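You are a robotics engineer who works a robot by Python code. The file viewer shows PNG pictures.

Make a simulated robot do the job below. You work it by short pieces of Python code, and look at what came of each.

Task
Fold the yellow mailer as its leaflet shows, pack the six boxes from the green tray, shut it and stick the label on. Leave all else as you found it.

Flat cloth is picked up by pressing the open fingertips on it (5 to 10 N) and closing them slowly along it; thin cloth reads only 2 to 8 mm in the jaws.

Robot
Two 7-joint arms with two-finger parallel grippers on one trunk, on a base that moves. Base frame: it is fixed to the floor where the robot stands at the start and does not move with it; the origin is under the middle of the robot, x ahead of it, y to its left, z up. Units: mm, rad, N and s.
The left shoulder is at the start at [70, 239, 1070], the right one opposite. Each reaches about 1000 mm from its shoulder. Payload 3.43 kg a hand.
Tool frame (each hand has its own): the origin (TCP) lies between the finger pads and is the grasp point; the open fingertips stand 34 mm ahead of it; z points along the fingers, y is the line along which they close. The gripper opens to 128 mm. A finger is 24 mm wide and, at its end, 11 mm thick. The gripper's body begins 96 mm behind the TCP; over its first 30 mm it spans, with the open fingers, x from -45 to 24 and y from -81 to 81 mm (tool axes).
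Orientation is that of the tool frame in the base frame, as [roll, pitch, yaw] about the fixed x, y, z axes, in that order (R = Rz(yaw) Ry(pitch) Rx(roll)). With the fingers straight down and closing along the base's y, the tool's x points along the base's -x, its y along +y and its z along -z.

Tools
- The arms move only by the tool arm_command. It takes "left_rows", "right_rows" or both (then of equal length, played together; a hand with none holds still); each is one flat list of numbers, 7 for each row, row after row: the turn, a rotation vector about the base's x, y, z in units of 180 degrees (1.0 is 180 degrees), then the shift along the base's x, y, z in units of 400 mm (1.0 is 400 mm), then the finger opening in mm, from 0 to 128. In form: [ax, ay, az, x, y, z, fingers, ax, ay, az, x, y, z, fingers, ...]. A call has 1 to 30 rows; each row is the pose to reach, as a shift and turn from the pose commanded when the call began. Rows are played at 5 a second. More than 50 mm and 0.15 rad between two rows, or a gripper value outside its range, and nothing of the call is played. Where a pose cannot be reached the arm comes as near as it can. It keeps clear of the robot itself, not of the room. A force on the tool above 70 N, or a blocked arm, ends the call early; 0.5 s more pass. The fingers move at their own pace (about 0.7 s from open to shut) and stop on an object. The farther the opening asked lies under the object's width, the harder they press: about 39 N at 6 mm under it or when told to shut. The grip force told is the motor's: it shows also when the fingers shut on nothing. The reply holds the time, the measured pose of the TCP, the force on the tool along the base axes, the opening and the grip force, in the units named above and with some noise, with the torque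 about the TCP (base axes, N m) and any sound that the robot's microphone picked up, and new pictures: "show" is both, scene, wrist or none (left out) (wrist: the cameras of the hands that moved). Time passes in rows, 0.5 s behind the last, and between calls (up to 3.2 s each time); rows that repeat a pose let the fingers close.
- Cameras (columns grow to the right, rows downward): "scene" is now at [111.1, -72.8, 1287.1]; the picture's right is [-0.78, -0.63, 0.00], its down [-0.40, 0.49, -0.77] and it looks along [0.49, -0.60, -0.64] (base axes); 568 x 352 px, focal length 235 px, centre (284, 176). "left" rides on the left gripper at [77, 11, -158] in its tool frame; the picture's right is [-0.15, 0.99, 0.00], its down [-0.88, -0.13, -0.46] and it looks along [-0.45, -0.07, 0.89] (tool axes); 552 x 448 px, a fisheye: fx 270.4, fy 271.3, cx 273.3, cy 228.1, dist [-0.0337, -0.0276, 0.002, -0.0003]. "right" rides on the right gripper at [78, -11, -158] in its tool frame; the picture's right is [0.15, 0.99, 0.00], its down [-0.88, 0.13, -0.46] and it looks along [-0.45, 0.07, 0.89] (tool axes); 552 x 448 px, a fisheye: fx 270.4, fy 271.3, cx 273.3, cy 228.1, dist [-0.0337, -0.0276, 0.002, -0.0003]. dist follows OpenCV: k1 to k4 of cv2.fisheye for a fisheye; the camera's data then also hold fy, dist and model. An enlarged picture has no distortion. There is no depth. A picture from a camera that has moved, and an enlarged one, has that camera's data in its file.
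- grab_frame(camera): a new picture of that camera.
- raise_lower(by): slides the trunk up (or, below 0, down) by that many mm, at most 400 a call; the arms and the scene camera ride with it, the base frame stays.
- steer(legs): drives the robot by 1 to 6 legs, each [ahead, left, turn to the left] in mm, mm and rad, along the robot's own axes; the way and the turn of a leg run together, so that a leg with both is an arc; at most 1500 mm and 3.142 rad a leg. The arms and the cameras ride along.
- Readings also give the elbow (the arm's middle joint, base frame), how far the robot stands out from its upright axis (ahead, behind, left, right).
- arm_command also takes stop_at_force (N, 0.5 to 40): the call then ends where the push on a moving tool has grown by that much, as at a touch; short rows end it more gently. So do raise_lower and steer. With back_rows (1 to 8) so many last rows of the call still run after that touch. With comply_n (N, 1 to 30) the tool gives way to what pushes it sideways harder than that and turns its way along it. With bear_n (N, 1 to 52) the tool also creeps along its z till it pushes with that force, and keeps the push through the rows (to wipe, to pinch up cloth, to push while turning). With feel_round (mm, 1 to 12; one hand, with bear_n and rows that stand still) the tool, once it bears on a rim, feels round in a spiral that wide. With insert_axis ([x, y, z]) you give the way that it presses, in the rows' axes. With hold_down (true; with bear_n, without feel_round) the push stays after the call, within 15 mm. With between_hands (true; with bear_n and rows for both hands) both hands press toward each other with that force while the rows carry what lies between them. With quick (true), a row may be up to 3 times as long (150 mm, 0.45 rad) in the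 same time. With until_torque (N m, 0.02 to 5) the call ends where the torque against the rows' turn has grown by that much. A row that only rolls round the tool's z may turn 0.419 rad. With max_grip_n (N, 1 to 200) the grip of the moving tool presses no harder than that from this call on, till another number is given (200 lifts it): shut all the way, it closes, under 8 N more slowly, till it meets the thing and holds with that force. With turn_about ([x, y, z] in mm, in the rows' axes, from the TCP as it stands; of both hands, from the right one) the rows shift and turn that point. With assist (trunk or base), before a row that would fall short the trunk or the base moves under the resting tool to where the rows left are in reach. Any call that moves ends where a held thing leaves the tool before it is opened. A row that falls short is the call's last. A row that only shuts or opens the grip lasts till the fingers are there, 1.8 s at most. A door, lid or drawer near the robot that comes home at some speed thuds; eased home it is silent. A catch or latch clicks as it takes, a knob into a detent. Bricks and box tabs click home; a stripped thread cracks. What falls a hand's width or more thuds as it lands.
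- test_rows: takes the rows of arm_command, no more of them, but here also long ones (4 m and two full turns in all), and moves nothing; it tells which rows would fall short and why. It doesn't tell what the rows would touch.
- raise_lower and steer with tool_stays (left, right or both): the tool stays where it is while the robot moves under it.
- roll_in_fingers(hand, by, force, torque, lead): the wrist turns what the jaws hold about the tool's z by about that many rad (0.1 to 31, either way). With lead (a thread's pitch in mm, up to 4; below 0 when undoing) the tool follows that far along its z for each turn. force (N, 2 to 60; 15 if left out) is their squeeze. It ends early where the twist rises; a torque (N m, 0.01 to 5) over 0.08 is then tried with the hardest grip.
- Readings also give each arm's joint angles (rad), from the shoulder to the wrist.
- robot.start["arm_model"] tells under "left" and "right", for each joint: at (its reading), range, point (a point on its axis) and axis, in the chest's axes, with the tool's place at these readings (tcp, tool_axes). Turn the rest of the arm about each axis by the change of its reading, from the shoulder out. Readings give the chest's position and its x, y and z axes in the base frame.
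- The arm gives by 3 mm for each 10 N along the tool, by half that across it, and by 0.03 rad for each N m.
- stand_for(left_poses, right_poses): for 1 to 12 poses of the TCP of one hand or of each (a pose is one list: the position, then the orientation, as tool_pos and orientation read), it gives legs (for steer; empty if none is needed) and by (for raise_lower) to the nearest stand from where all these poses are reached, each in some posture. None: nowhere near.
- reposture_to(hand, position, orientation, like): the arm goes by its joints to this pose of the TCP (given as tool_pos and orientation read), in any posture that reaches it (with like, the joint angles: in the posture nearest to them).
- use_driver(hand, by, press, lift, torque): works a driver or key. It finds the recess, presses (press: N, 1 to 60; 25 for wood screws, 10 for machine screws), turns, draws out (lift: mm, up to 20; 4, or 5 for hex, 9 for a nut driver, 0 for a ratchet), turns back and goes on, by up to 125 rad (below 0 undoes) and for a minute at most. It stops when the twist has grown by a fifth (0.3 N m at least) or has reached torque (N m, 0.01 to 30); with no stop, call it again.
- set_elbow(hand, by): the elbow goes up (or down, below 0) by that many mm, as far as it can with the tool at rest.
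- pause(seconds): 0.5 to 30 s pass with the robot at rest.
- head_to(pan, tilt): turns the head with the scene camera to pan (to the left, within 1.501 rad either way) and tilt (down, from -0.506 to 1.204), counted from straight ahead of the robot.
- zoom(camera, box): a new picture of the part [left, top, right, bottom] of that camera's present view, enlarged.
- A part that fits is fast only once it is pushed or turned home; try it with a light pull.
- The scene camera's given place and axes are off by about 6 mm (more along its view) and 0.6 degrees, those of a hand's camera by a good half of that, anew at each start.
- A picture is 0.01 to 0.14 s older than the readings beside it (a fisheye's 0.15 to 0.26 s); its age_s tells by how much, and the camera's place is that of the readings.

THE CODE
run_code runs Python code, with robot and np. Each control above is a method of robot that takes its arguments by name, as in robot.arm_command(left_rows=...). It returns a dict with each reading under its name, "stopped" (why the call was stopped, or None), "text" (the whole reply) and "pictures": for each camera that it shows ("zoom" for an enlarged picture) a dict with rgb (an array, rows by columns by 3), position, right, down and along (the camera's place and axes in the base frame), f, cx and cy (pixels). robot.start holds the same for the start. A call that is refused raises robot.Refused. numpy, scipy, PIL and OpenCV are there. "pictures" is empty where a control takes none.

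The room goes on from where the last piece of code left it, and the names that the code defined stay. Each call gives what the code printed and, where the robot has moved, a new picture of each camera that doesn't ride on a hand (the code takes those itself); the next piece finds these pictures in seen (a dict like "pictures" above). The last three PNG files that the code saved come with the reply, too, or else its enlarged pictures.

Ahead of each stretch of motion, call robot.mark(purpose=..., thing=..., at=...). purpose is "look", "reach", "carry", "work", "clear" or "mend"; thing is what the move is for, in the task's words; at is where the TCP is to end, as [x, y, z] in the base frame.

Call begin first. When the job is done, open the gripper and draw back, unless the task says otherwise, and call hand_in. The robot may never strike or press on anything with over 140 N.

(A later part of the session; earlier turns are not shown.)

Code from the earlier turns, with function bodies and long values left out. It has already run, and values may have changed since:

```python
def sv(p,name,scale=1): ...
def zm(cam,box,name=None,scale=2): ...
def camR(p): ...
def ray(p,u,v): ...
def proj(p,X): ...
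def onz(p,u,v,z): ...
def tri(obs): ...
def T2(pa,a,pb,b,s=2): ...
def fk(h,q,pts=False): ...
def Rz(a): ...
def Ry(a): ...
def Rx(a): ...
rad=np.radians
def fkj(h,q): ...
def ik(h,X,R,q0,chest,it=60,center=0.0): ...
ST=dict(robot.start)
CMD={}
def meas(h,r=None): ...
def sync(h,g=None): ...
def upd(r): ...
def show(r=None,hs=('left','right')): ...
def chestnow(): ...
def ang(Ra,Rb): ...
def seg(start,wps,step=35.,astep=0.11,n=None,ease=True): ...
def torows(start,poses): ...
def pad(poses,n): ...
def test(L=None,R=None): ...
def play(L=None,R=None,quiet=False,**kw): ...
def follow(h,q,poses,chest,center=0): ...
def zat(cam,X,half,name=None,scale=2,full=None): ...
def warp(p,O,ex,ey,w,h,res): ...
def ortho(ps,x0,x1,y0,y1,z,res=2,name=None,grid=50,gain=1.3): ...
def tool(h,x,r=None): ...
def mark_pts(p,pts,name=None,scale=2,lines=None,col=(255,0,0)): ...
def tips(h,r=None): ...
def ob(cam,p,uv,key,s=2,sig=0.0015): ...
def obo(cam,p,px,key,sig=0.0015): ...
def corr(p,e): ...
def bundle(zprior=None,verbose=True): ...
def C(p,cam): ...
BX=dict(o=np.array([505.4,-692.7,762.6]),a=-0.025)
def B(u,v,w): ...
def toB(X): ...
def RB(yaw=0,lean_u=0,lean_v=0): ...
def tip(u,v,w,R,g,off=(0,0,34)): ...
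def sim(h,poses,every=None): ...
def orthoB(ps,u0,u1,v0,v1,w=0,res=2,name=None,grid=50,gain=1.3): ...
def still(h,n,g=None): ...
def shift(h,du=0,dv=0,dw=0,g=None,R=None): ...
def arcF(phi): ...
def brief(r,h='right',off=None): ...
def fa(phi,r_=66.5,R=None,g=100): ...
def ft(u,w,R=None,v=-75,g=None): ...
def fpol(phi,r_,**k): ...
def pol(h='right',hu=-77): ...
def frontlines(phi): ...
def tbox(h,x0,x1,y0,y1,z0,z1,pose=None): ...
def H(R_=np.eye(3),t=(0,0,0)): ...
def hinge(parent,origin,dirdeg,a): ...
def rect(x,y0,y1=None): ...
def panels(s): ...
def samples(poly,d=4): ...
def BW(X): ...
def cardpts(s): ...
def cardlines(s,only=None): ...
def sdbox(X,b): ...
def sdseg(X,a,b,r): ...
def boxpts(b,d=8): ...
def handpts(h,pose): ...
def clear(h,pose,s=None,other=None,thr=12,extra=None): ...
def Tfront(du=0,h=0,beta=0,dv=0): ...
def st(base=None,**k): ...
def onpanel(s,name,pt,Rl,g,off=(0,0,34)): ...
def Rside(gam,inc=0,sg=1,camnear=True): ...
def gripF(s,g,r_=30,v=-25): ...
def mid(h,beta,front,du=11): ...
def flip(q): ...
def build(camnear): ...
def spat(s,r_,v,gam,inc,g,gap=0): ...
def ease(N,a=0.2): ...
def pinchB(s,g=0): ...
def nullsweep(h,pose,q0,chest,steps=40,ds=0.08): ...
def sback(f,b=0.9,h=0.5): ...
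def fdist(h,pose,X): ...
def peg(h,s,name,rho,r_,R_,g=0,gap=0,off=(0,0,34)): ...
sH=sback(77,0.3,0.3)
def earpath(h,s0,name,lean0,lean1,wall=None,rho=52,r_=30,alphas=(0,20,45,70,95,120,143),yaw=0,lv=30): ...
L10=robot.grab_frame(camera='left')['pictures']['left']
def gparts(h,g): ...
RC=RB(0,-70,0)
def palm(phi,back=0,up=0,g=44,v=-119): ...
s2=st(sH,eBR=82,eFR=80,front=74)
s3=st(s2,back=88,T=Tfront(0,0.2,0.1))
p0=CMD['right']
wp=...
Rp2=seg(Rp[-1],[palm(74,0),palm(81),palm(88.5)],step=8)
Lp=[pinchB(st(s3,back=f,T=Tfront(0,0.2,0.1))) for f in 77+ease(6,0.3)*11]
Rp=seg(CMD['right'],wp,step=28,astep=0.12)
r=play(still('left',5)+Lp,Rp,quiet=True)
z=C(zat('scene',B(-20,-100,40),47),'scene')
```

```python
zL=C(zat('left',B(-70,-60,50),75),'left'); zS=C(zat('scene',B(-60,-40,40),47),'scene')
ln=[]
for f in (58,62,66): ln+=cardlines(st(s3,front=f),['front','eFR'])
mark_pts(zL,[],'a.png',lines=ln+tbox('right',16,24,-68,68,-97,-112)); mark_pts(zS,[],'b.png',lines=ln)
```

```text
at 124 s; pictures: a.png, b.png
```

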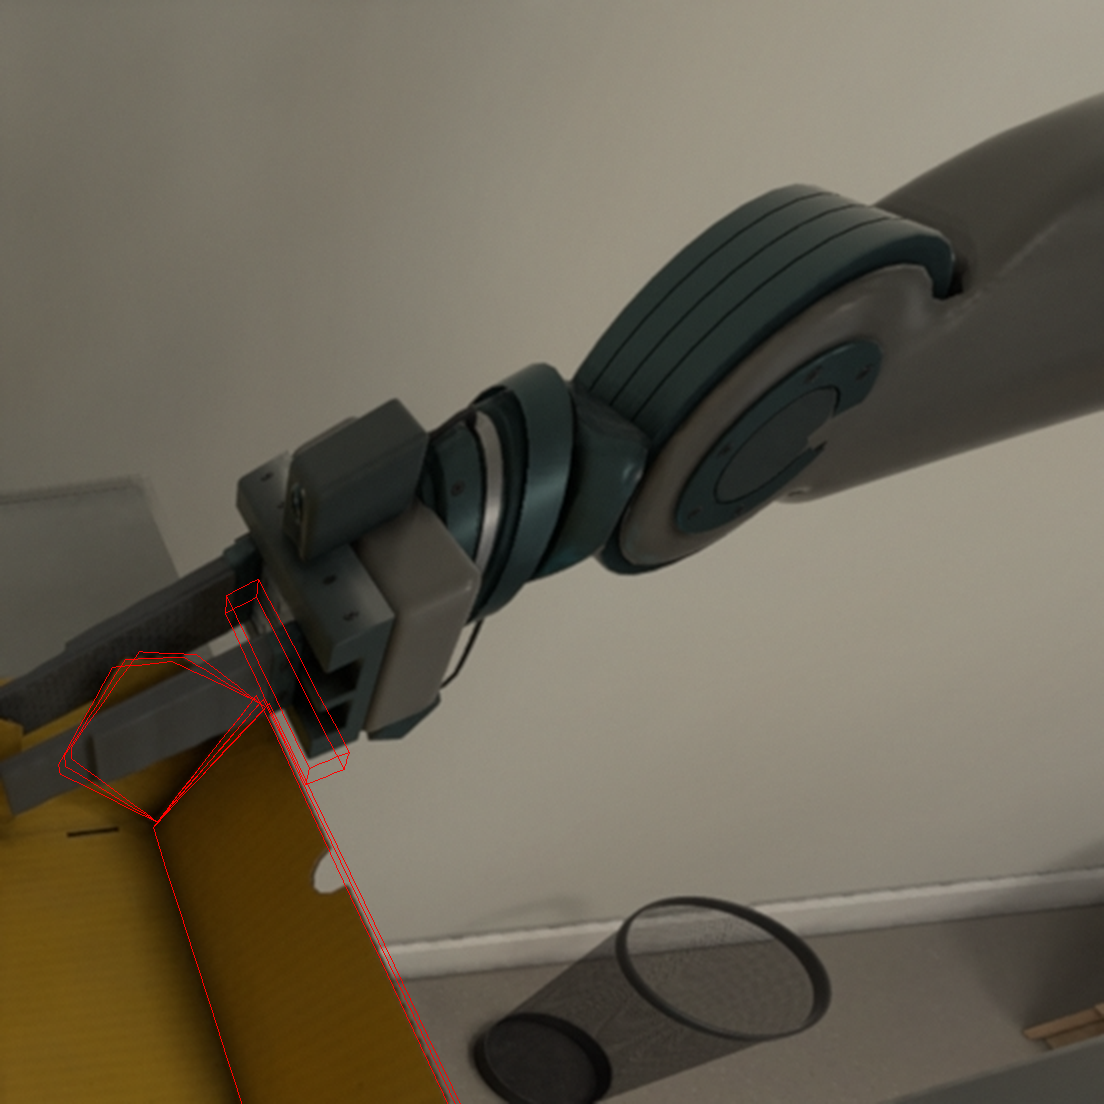

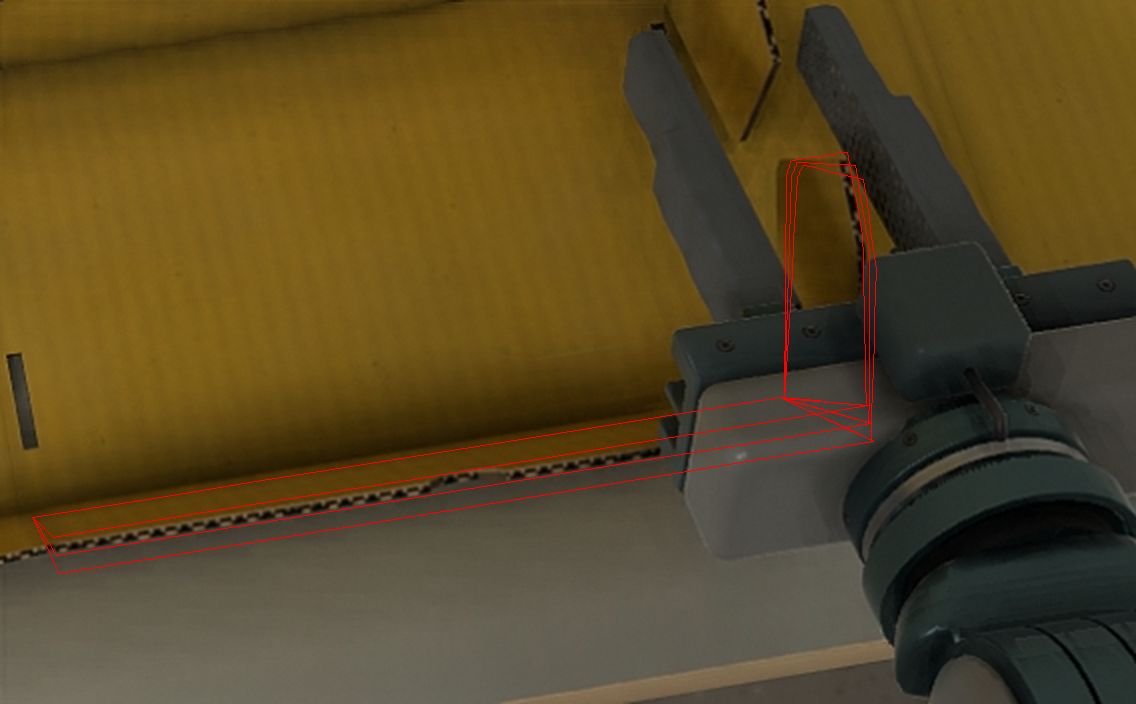

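```python
robot.mark(purpose='work',thing='yellow mailer (front wall upright, clamp the right ears)',at=[float(x) for x in palm(88)[0]])
Rp=seg(CMD['right'],[palm(63,7,7),palm(63,5,1),palm(63,0,-0.5),palm(70,0,-0.5),palm(79,0,-0.5),palm(88,0,-0.5)],step=9)
r=play(R=Rp,quiet=True); brief(r); brief(r,'left')
print(meas('right')[0]-CMD['right'][0])
s4=st(s3,front=88,eFR=82)
z=C(zat('left',B(-30,-120,50),65),'left'); mark_pts(z,[],'a.png',lines=cardlines(s4))
z=C(zat('scene',B(-20,-80,40),47),'scene'); mark_pts(z,[],'b.png',lines=cardlines(s4))
```

```text
t 125.9 right tipB [ 47.9 -97.4  45.9] F_B [-0.9 -0.4 -0.1] M [0.04 0.07 0.06] w 43.8 0.0  []
t 125.9 left tipB [ 79.3 104.3  56.6] F_B [0.6 0.4 0.6] M [-0.03  0.02  0.03] w 2.7 38.9  []
[-0.83 -0.23  1.24]
at 126 s; pictures: scene, a.png, b.png
```

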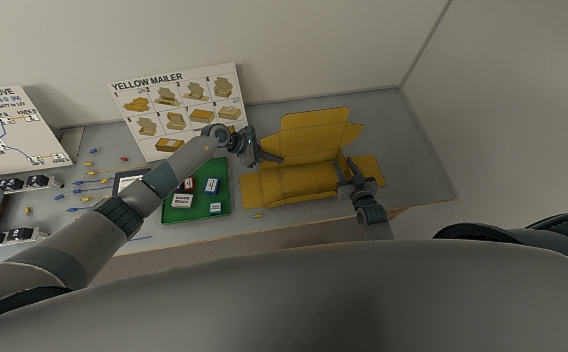

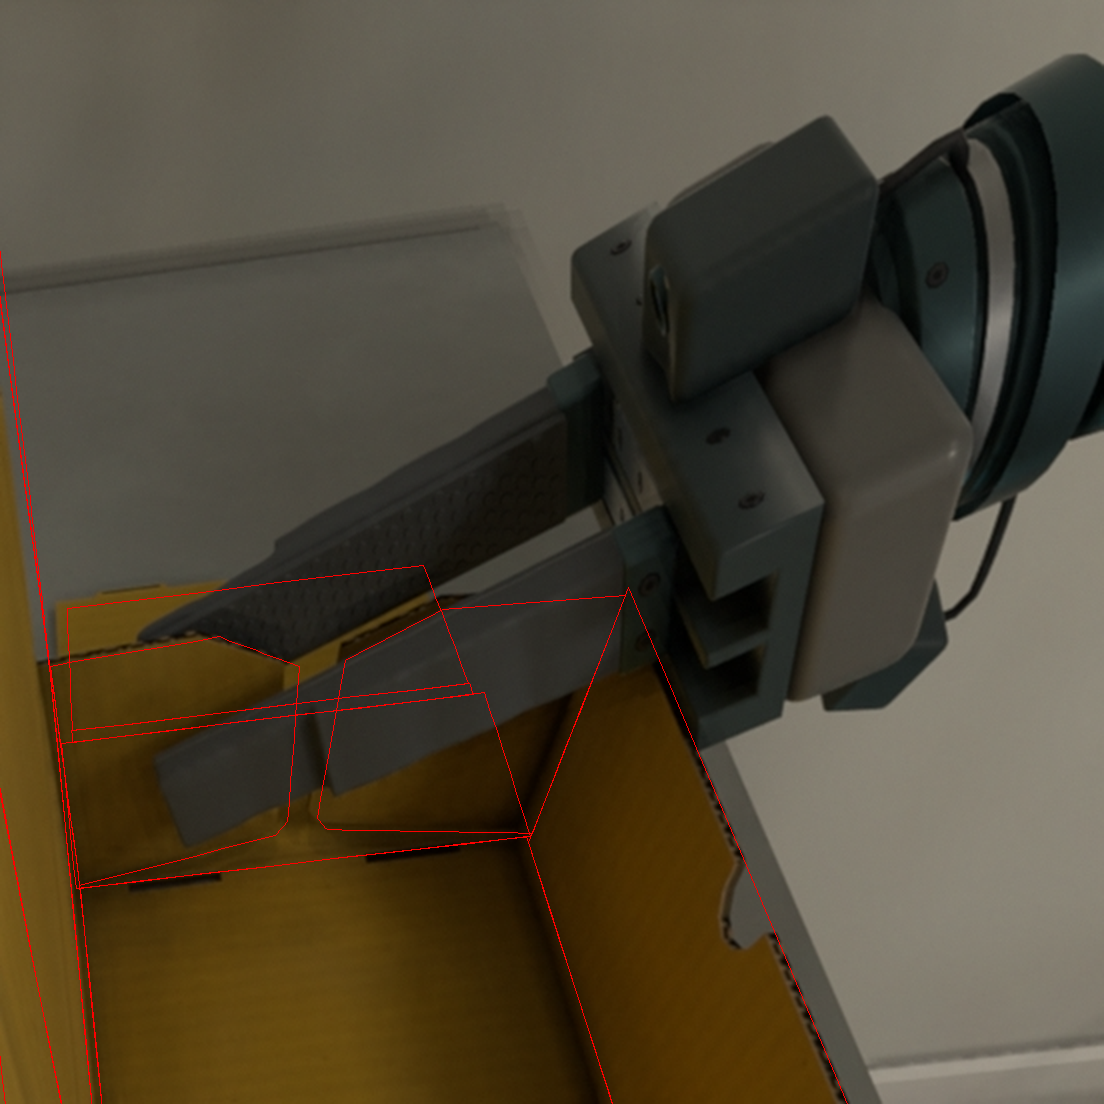

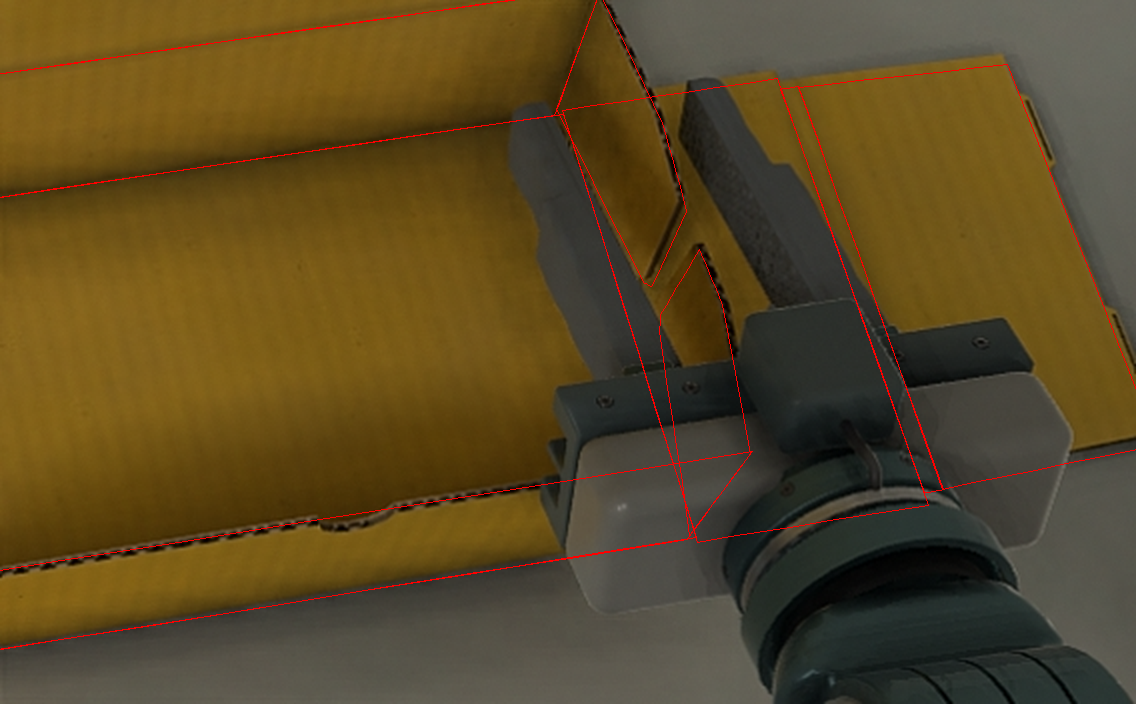

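```python
p=list(shift('right',0.3,1.4,-0.3,g=0))
r=play(R=[[CMD['right'][0]*0.5+p[0]*0.5,p[1],22],p,p],quiet=True); brief(r); brief(r,'left')
s5=st(s3,front=88,back=88,eFR=90,eBR=90,eFL=-4,T=np.eye(4))
z=C(zat('left',B(-30,-120,50),65),'left'); mark_pts(z,[],'a.png',lines=cardlines(s5))
def earpath(h,s0,name,lean0,lean1,rho=52,r_=30,alphas=(0,20,45,70,95,120,143,163),yaws=(0,0),lv=37):
    out=[]; sg=-1 if h=='right' else 1
    for a in alphas:
        s=st(s0,**{name:a}); R_=RB(np.interp(a,[0,110],yaws),np.interp(a,[0,143],[lean0,lean1]),sg*lv)
        out.append((peg(h,s,name,rho,r_,R_,gap=5 if a==alphas[0] else 0),s))
    return out
EB=earpath('left',s5,'eBL',4,-12,r_=34,yaws=(45,0),lv=40,alphas=(0,20,45,70,95,120,143,165))
for p,s in EB: print(s['eBL'],toB(p[0]+p[1][:,2]*34).round(0),clear('left',p,s,CMD['right'],thr=12))
s6=st(s5,eBL=83)
EF=earpath('left',s6,'eFL',-6,4,r_=34,alphas=(-4,20,45,70,95,120,143,165),lv=37)
for p,s in EF: print(s['eFL'],toB(p[0]+p[1][:,2]*34).round(0),clear('left',p,s,CMD['right'],thr=12))
```

```text
t 127.1 right tipB [  48.  -116.6   45. ] F_B [-1.4 -1.3  0.5] M [ 0.   -0.08  0.09] w 2.1 39.3  []
t 127.1 left tipB [ 79.6 104.6  56.6] F_B [ 1.1  0.4 -0.2] M [0.02 0.01 0.07] w 2.7 38.7  []
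0 [103. 169.  32.] f+/eBL:6
20 [ 74. 171.  33.] f+/eBL:1 f-/eBL:4
45 [ 51. 164.  34.] f+/eBL:3 f-/eBL:1
70 [ 34. 148.  35.] f+/eBL:7 f-/eBL:1
95 [ 26. 123.  35.] f+/eBL:9 f-/eBL:1
120 [ 27. 102.  35.] f+/eBL:7 f-/eBL:1
143 [36. 84. 34.] f+/eBL:5 f-/eBL:1
165 [51. 71. 34.] f+/eBL:3 f-/eBL:1
-4 [-100.  168.   32.] f+/eFL:6 f-/eFL:6
20 [-74. 171.  33.] f+/eFL:3 f-/eFL:1
45 [-52. 165.  34.] f+/eFL:7 f-/eFL:1
70 [-34. 147.  35.] f+/eFL:9 f-/eFL:1
95 [-26. 122.  35.] f+/eFL:8 f-/eFL:1
120 [-27. 102.  35.] f+/eFL:6 f-/eFL:1
143 [-36.  84.  34.] f+/eFL:5 f-/eFL:1
165 [-51.  71.  34.] f+/eFL:3 f-/eFL:1
at 127 s; pictures: scene, a.png
```

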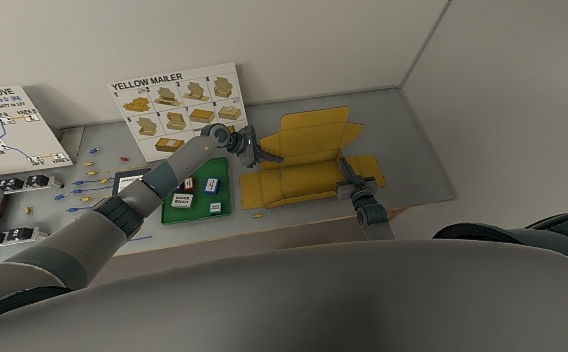

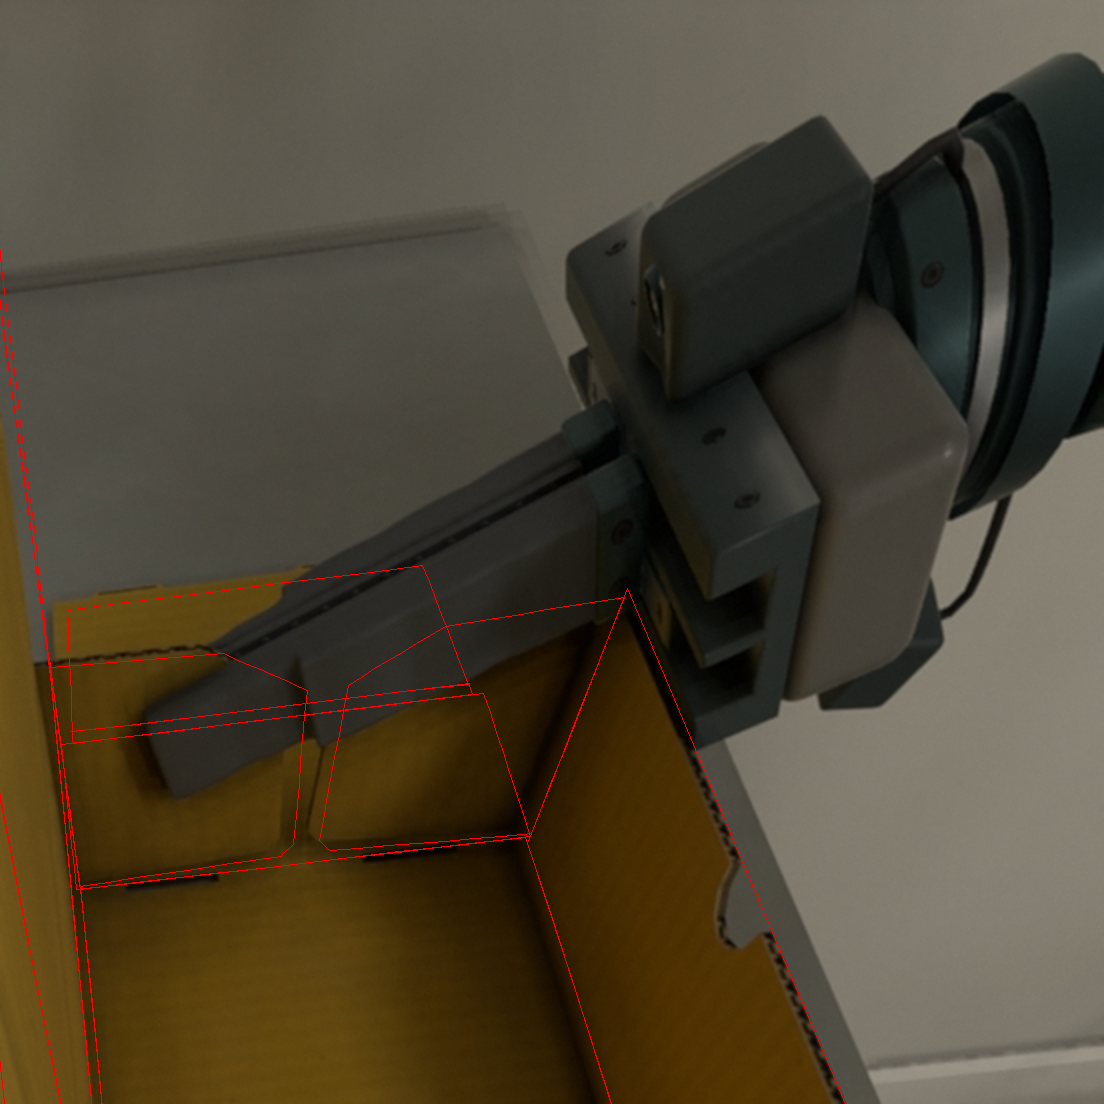

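```python
sync('left'); RLp=CMD['left'][1]
tp=toB(tool('left',[0,0,34])); print(tp)
wp=[tip(tp[0],150,50,RLp,22),tip(tp[0]+1,206,42,RLp,22),tip(99,203,36,RB(72,2,44),4),EB[0][0]]
Lp0=still('left',2,g=22)+seg([CMD['left'][0],RLp,22],wp,step=26)
Lp1=seg(EB[0][0],[p for p,s in EB[1:]],step=16)
print([clear('left',p,s5,thr=6) for p in Lp0])
s6=st(s5,eBL=83); Rend=EB[-1][0][1]
wp=[peg('left',st(s5,eBL=a),'eBL',54,34,Rend) for a in (135,105)]+[tip(12,152,36,RB(0,-10,38),0),tip(-50,208,34,RB(0,-8,37),0),tip(-96,206,33,RB(0,-6,37),0),EF[0][0]]
Lp2=seg(Lp1[-1],wp,step=24); Lp3=seg(EF[0][0],[p for p,s in EF[1:]],step=16)
print([clear('left',p,s6,thr=8) for p in Lp2])
sim('left',Lp0+Lp1+Lp2+Lp3); t=test(L=Lp0+Lp1+Lp2+Lp3)
```

```text
[ 80.91 104.57  56.56]
['', '', '', '', '', '', '', '', '', '', '', '', '', '', '', '', 'f+/eBL:6']
['f+/eBL:-1', 'f+/eBL:-7 f-/eBL:6', 'f+/eBL:-5 f-/eBL:-6', 'f+/eBL:1 f-/eBL:-4', '', '', '', '', '', 'f-/eFL:8', 'f-/eFL:8', 'f-/eFL:3', 'f+/eFL:6 f-/eFL:6', 'f+/eFL:6 f-/eFL:6']
left n 58 maxerr 0.3 qend [ 0.57  0.35 -1.28  1.68 -2.17  0.97 -2.05] margin [1.5  0.72 1.29 0.51 0.38 0.96 0.9 ] elbow y min -164.0 z min 1039.0 end [ 330. -154. 1048.]
every row is in reach
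at 127 s; pictures: scene
```

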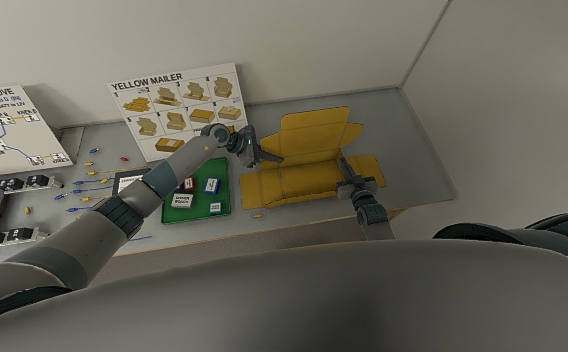

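```python
wp=[peg('left',st(s5,eBL=a),'eBL',54,34,Rend) for a in (135,105)]+[tip(12,152,36,RB(0,-10,38),0),tip(-50,211,34,RB(0,-8,37),0),tip(-101,209,33,RB(0,-6,37),0),tip(-103,170,32,RB(0,-6,37),0)]
Lp2=seg(Lp1[-1],wp,step=24); Lp3=seg(Lp2[-1],[p for p,s in EF[1:]],step=16)
robot.mark(purpose='work',thing='yellow mailer (fold the left back ear in)',at=[float(x) for x in Lp1[-1][0]])
r=play(L=Lp0+Lp1,quiet=True); brief(r,'left'); brief(r)
z=C(zat('scene',B(0,60,50),60),'scene'); mark_pts(z,[],'a.png',lines=cardlines(st(s5,eBL=165)))
robot.mark(purpose='reach',thing='yellow mailer (left front ear)',at=[float(x) for x in Lp2[-1][0]])
r=play(L=Lp2,quiet=True); brief(r,'left')
z=C(zat('scene',B(0,60,50),60),'scene'); mark_pts(z,[],'b.png',lines=cardlines(s6))
```

```text
t 134.7 left tipB [51.  71.2 34.3] F_B [-0.   0.2 -0.4] M [ 0.03 -0.01  0.01] w 0.0 30.4  []
t 134.7 right tipB [  48.1 -117.1   45.8] F_B [ 0.5 -0.7  0.5] M [-0.04 -0.04 -0.1 ] w 2.1 39.3  []
t 138.4 left tipB [-102.5  170.4   32.1] F_B [0.5 0.6 0.1] M [0.01 0.04 0.  ] w 0.0 29.9  []
at 138 s; pictures: scene, a.png, b.png
```

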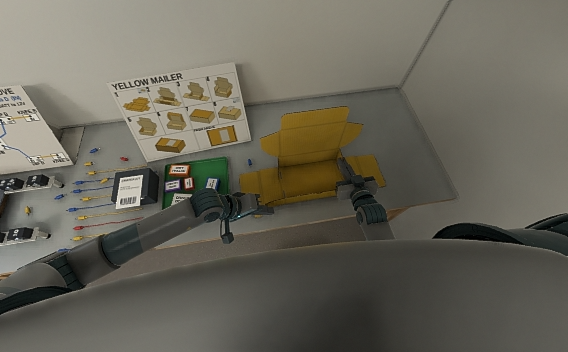

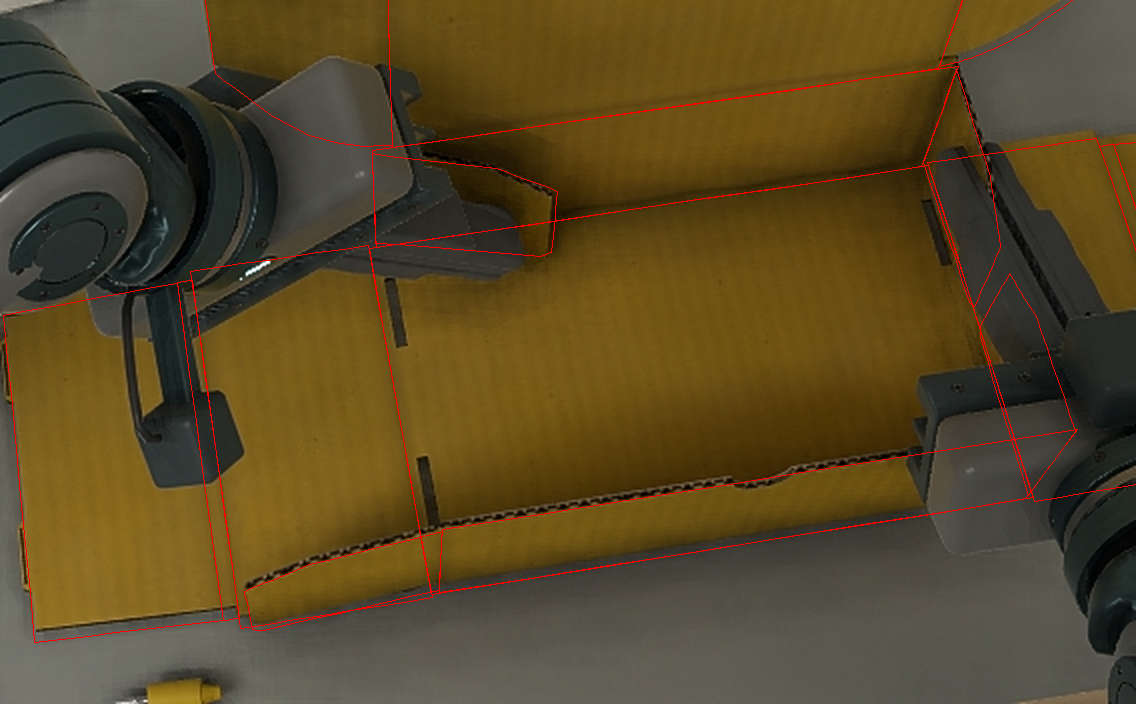

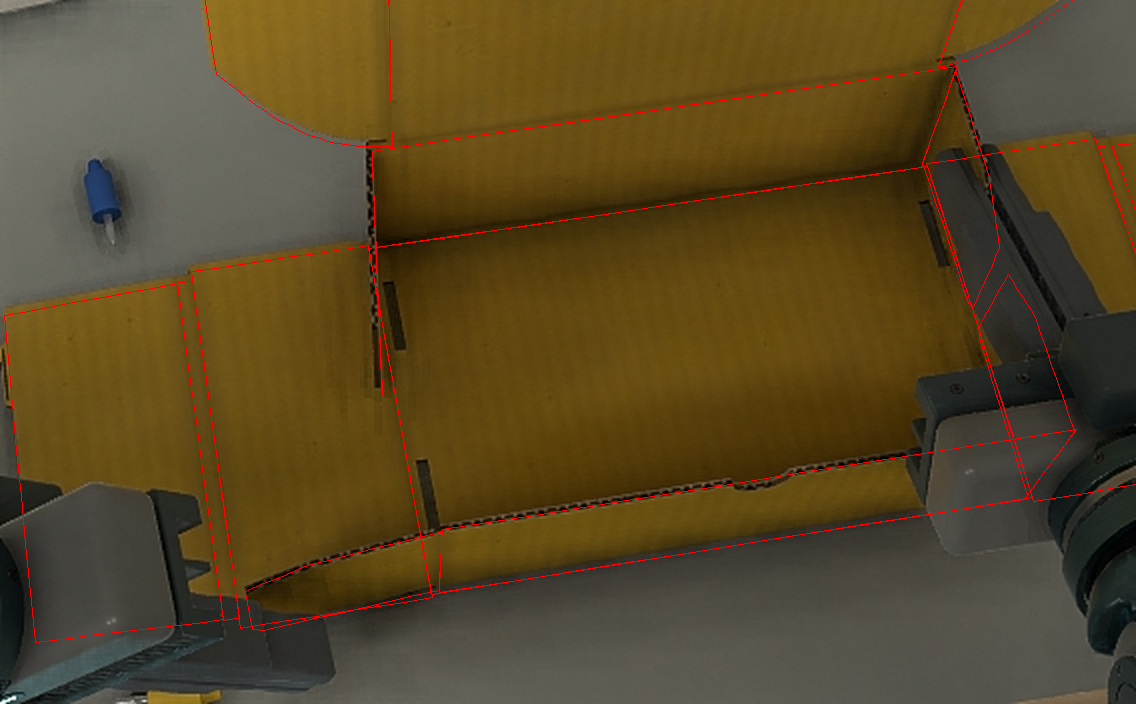

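```python
BX['o']=B(1.8,0,0)
EF=earpath('left',s6,'eFL',-6,4,r_=34,alphas=(-4,20,45,70,95,120,143,167),lv=37)
Lp3=seg(CMD['left'],[p for p,s in EF[1:]],step=16)
robot.mark(purpose='work',thing='yellow mailer (fold the left front ear in)',at=[float(x) for x in Lp3[-1][0]])
r=play(L=Lp3,quiet=True); brief(r,'left'); brief(r)
s7=st(s6,eFL=83)
RW=RB(0,0,45); gW=80
def wt(v,w,R_=None,g=None,sg=1,u=0):
    g=gW if g is None else g
    return tip(u,sg*v,w,RW if R_ is None else R_,g,(0,sg*g/2,34))
def wpol(a,r_,**k): return wt(120.5+r_*np.cos(rad(a)),-1+r_*np.sin(rad(a)),**k)
def Troll(a,v0): return H(t=(0,v0,-2))@H(Rx(rad(a)))@H(t=(0,-v0,2))
def moved(pose,T):
    Rb=Rz(BX['a']); return [BW((T@np.r_[toB(pose[0]),1])[:3]),Rb@T[:3,:3]@Rb.T@pose[1],pose[2]]
sync('right'); Rhold=[CMD['right'][0].copy(),CMD['right'][1],0]
sT=st(s7,T=Troll(5,-273))
Rend=EF[-1][0][1]
wp=[peg('left',st(s6,eFL=a),'eFL',54,34,Rend) for a in (135,105)]+[tip(-14,150,42,RB(0,2,39),0),wt(230,68,RB(0,0,43),30),wt(292,56,g=70),wt(286,36),wt(251,8)]
Lp4=seg(CMD['left'],wp,step=24)
Rp4=still('right',len(Lp4)-11)+seg(Rhold,[moved(Rhold,sT['T'])],n=4)
for i,p in enumerate(Lp4): print(i,toB(p[0]+p[1]@np.array([0,p[2]/2,34])).round(0),round(p[2]),clear('left',p,sT if i>=len(Lp4)-11 else s7,thr=9))
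sim('left',Lp4)
z=C(zat('scene',B(0,60,50),60),'scene'); mark_pts(z,[],'b.png',lines=cardlines(st(s6,eFL=167)))
```

```text
t 142.1 left tipB [-53.6  68.8  33. ] F_B [ 0.8 -0.8 -0.1] M [ 0.    0.   -0.03] w 0.0 29.9  []
t 142.1 right tipB [  46.1 -116.2   45.3] F_B [-1.1 -0.2 -0.9] M [-0.01 -0.08  0.13] w 2.1 38.7  []
0 [-47.  73.  34.] 0 f+/eFL:1
1 [-33.  85.  35.] 0 f+/eFL:-5 f-/eFL:9
2 [-26. 104.  35.] 0 f+/eFL:-4 f-/eFL:-5
3 [-20. 125.  36.] 0 f+/eFL:-0 f-/eFL:-5
4 [-15. 146.  41.] 0 f+/oL:-1 f-/oL:5
5 [-10. 167.  46.] 6 f+/oL:1
6 [ -6. 189.  56.] 14 f+/sL:9 f+/iL:9
7 [ -2. 210.  65.] 23 
8 [  0. 233.  68.] 32 
9 [  0. 266.  63.] 49 f+/iL:9
10 [  0. 291.  57.] 67 
11 [  0. 286.  37.] 80 f+/tray:0
12 [  0. 272.  21.] 80 f+/tray:-4
13 [  0. 257.  11.] 80 f+/tray:-1 table:5
14 [ -0. 251.   8.] 80 f+/tray:1 table:2
left n 15 maxerr 0.2 qend [ 0.52  0.66 -1.16  1.66 -1.76  0.77 -2.52] margin [1.68 0.75 1.29 0.72 0.72 1.04 0.47] elbow y min -154.0 z min 1049.0 end [ 296.  -31. 1087.]
at 142 s; pictures: scene, b.png
```

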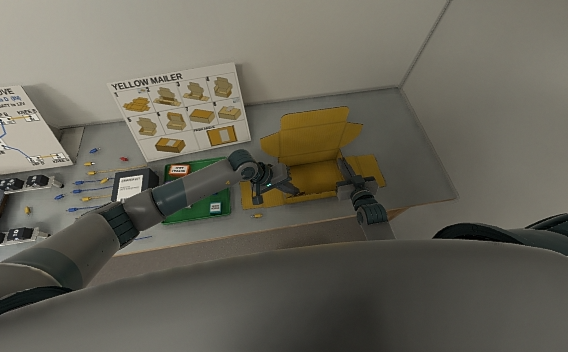

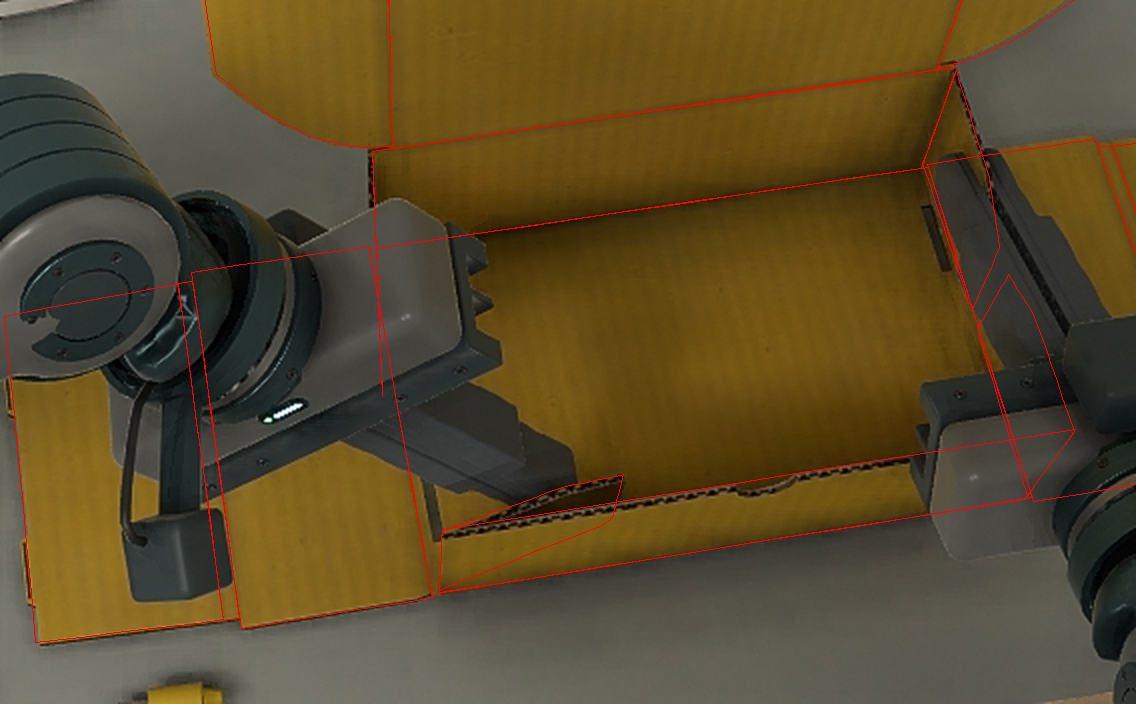

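```python
Rlift=seg(Rhold,[moved(Rhold,sT['T'])],n=4)
robot.mark(purpose='reach',thing='yellow mailer (under the left side wall)',at=[float(x) for x in Lp4[-1][0]])
La=seg(CMD['left'],wp[:5],step=24)
r=play(La,still('right',len(La)-4)+Rlift,quiet=True); brief(r,'left'); brief(r)
z=C(zat('left',B(0,210,40),110),'left'); mark_pts(z,[],'a.png',lines=cardlines(sT))
z=C(zat('scene',B(0,60,50),70),'scene'); mark_pts(z,[],'b.png',lines=cardlines(sT))
```

```text
t 145.7 left tipB [ -2.1 291.9  54.9] F_B [ 0.6  0.2 -0.2] M [-0.01  0.    0.01] w 69.5 0.0  []
t 145.7 right tipB [  46.9 -121.    57.5] F_B [ 0.4 -0.1 -1.6] M [-0.13  0.04 -0.02] w 2.1 38.6  []
at 146 s; pictures: scene, a.png, b.png
```

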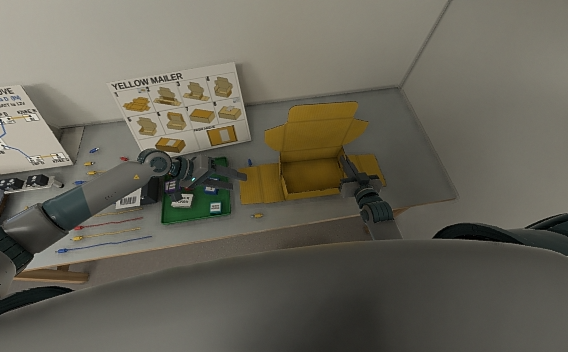

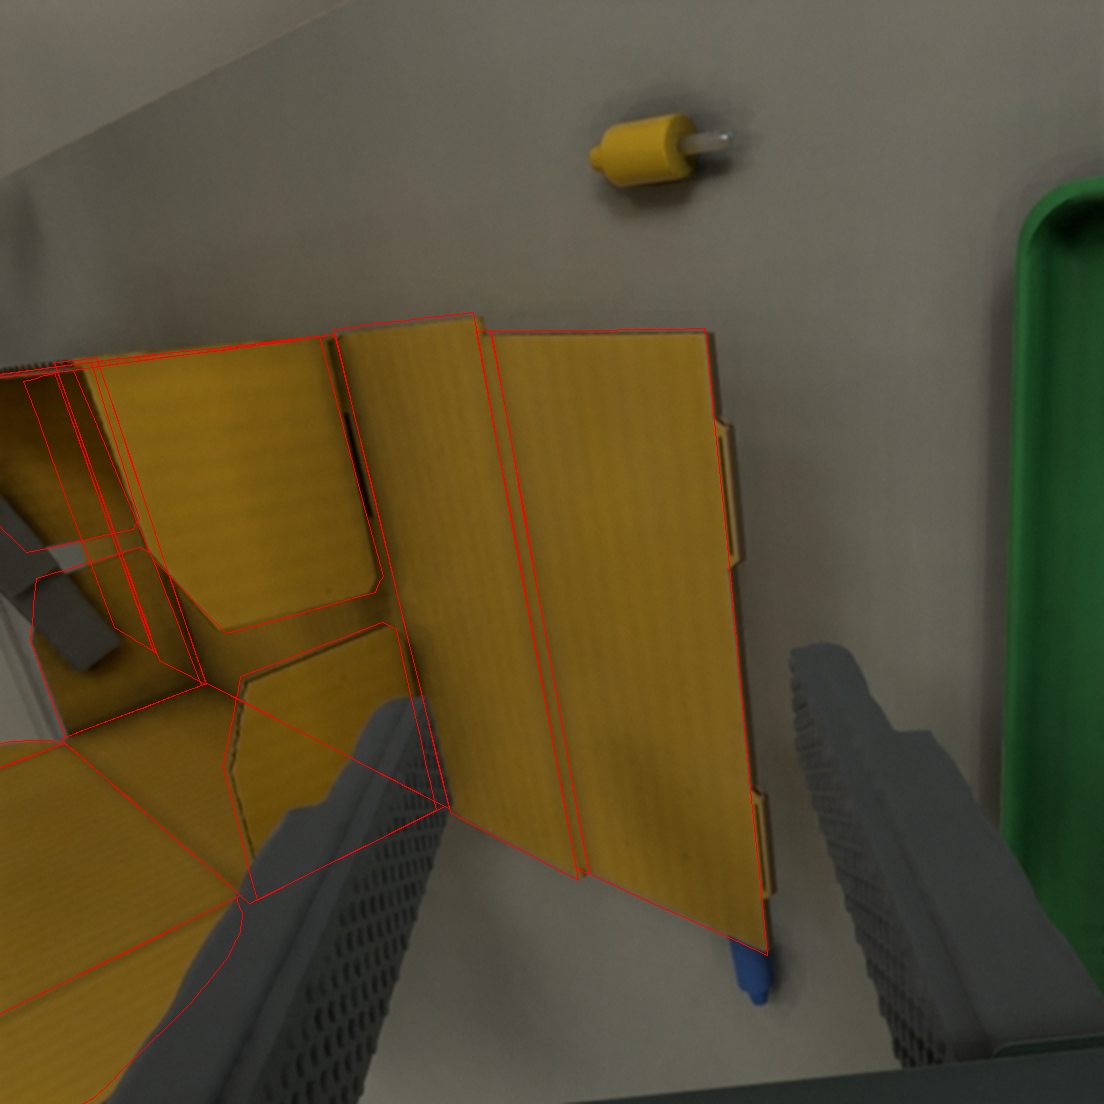

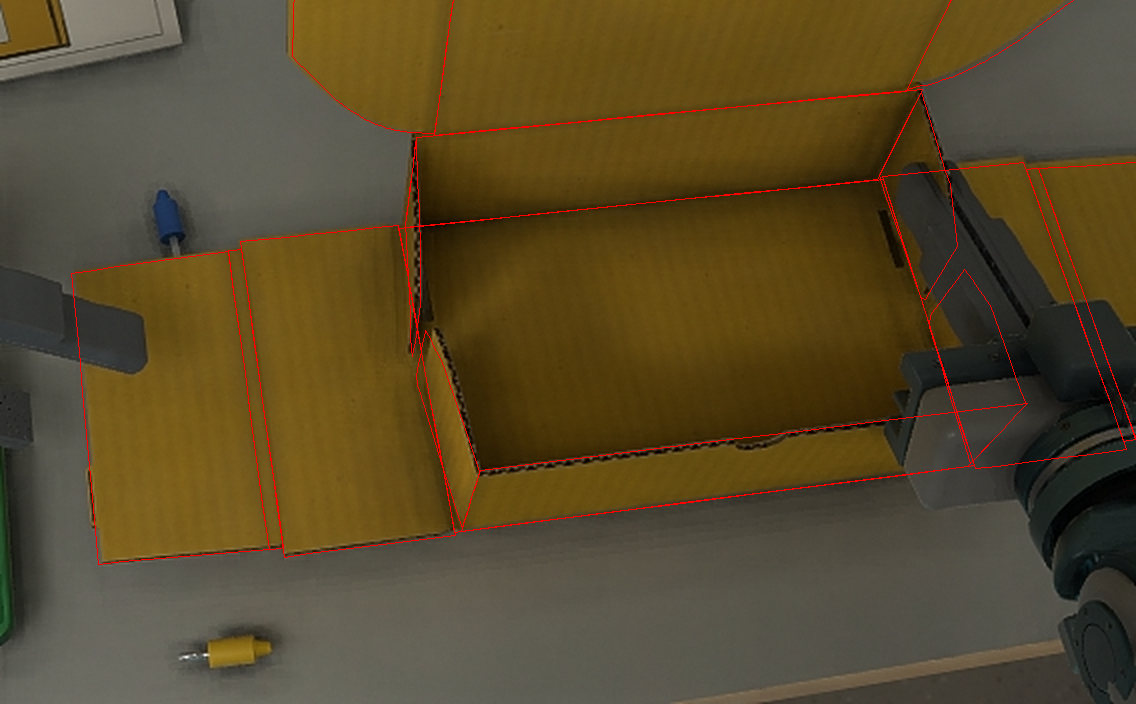

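```python
Lb=seg(CMD['left'],[wt(286,36),wt(251,8)],step=20)
Lc=seg(Lb[-1],[wpol(10,127),wpol(20,120),wpol(32,114),wpol(42,111)],step=16)
Rdown=seg(CMD['right'],[Rhold],n=4)
robot.mark(purpose='work',thing='yellow mailer (fold the left side wall up)',at=[float(x) for x in wpol(92,110)[0]])
r=play(Lb+Lc,still('right',len(Lb)-1)+Rdown,quiet=True); brief(r,'left'); brief(r)
s=st(s7,oL=40,sL=3,iL=3)
z=C(zat('scene',B(0,100,50),55),'scene'); mark_pts(z,[],'b.png',lines=cardlines(s))
z=C(zat('left',B(0,150,50),110),'left'); mark_pts(z,[],'a.png',lines=cardlines(s))
```

```text
t 148.5 left tipB [  1.8 203.2  72.4] F_B [ 0.4  2.2 -0.2] M [ 0.08 -0.03  0.06] w 79.6 0.6  []
t 148.5 right tipB [  46.4 -116.6   45.5] F_B [ 1.  -2.4  1.5] M [-0.06 -0.12 -0.02] w 2.1 39.3  []
at 149 s; pictures: scene, b.png, a.png
```

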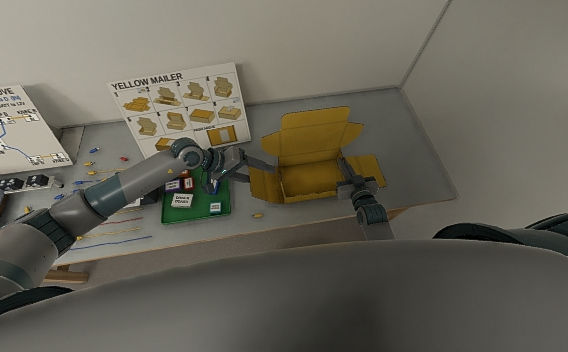

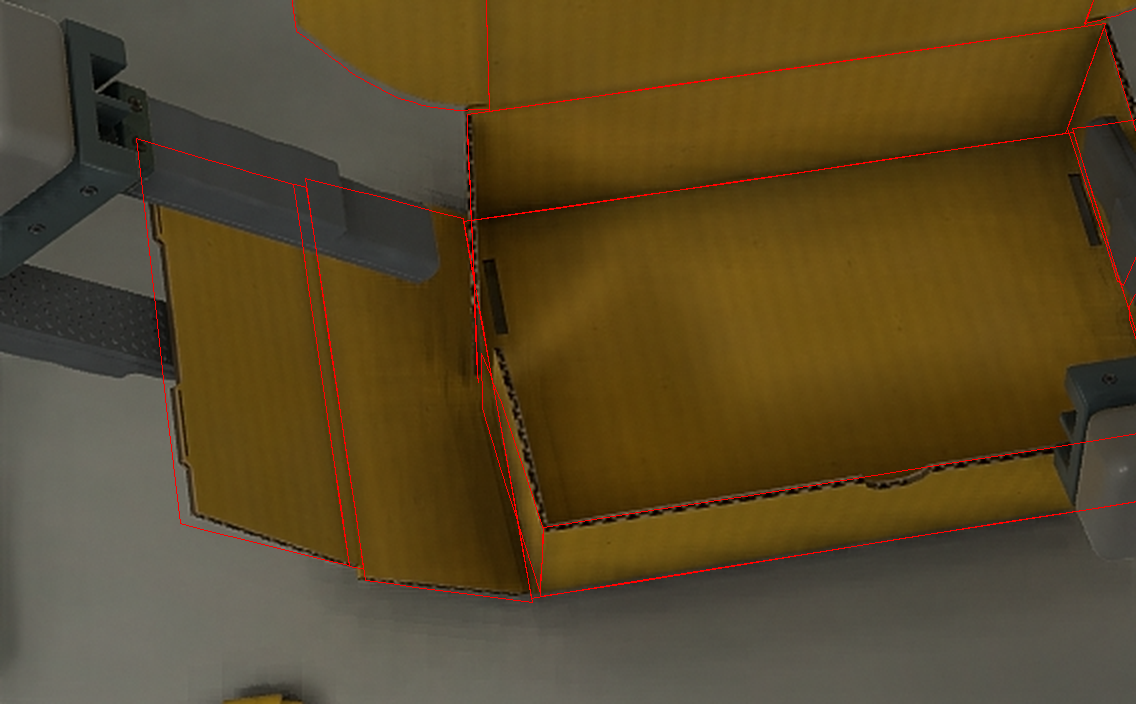

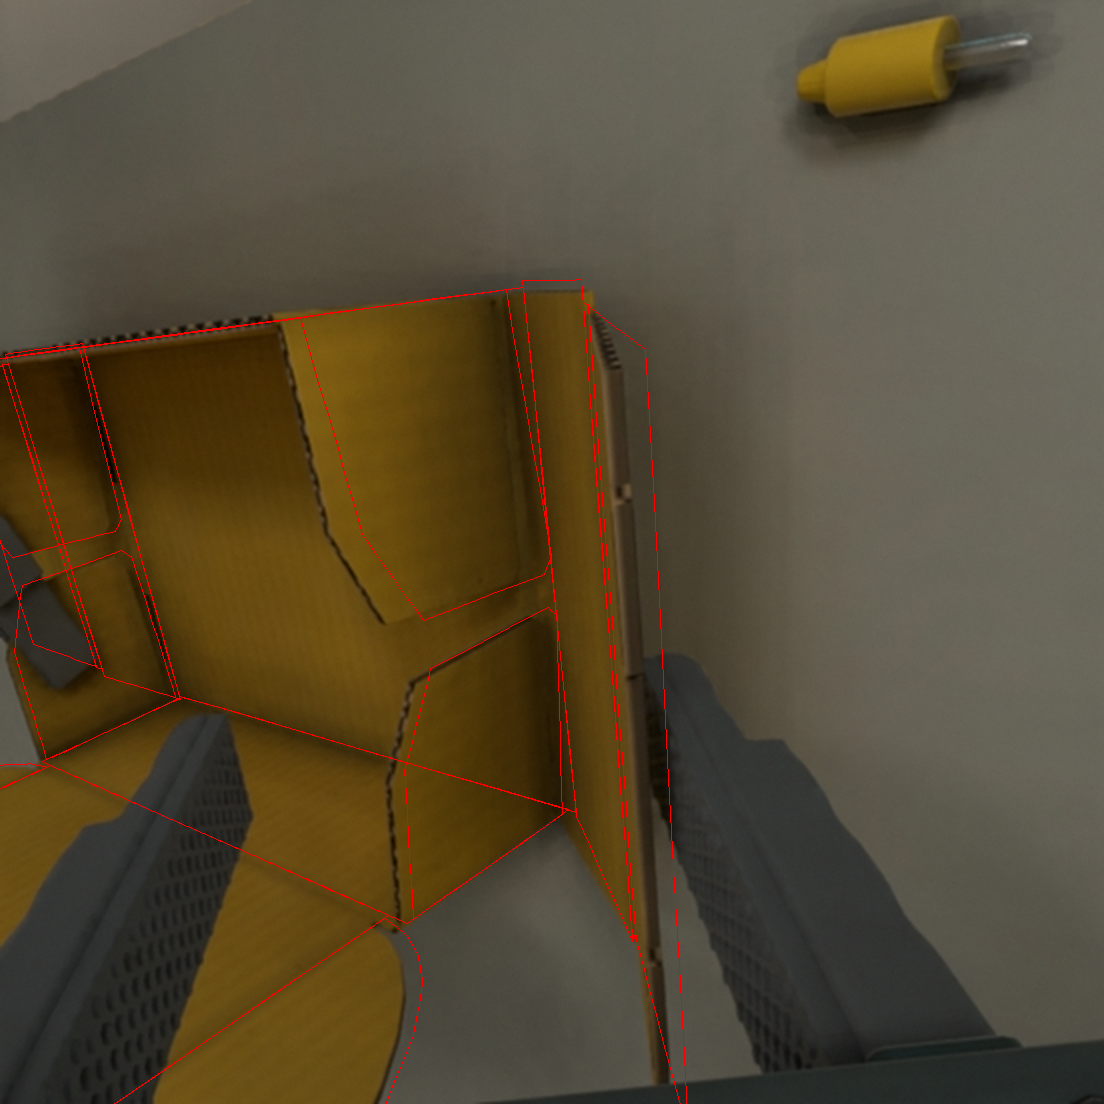

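```python
for c in ['scene','left','right']:
    p=robot.grab_frame(camera=c)['pictures'][c]
    sv(p,f'{c}.png',2)
    globals()['P_'+c]=p
for h in ['left','right']:
    print(h, toB(meas(h)[0]), toB(tool(h,[0,0,34])), ST[h+'_contact_force'], ST[h+'_grip_width'], ST[h+'_joint angles'], ST[h+'_elbow'])
```

```text
left [  1.48 198.9  124.6 ] [  1.42 174.95 100.47] [0.5, 2.2, -0.2] 79.6 [0.583, 0.623, -1.154, 1.831, -1.913, 0.866, -2.251] [317.5, -45.8, 1094.4]
right [  14.52 -117.55   57.2 ] [  46.43 -117.69   45.45] [0.9, -2.4, 1.5] 2.1 [-0.368, 0.147, 0.017, 1.791, 0.175, -0.202, -0.03] [-59.3, -791.9, 983.1]
at 149 s; pictures: scene.png, left.png, right.png
```

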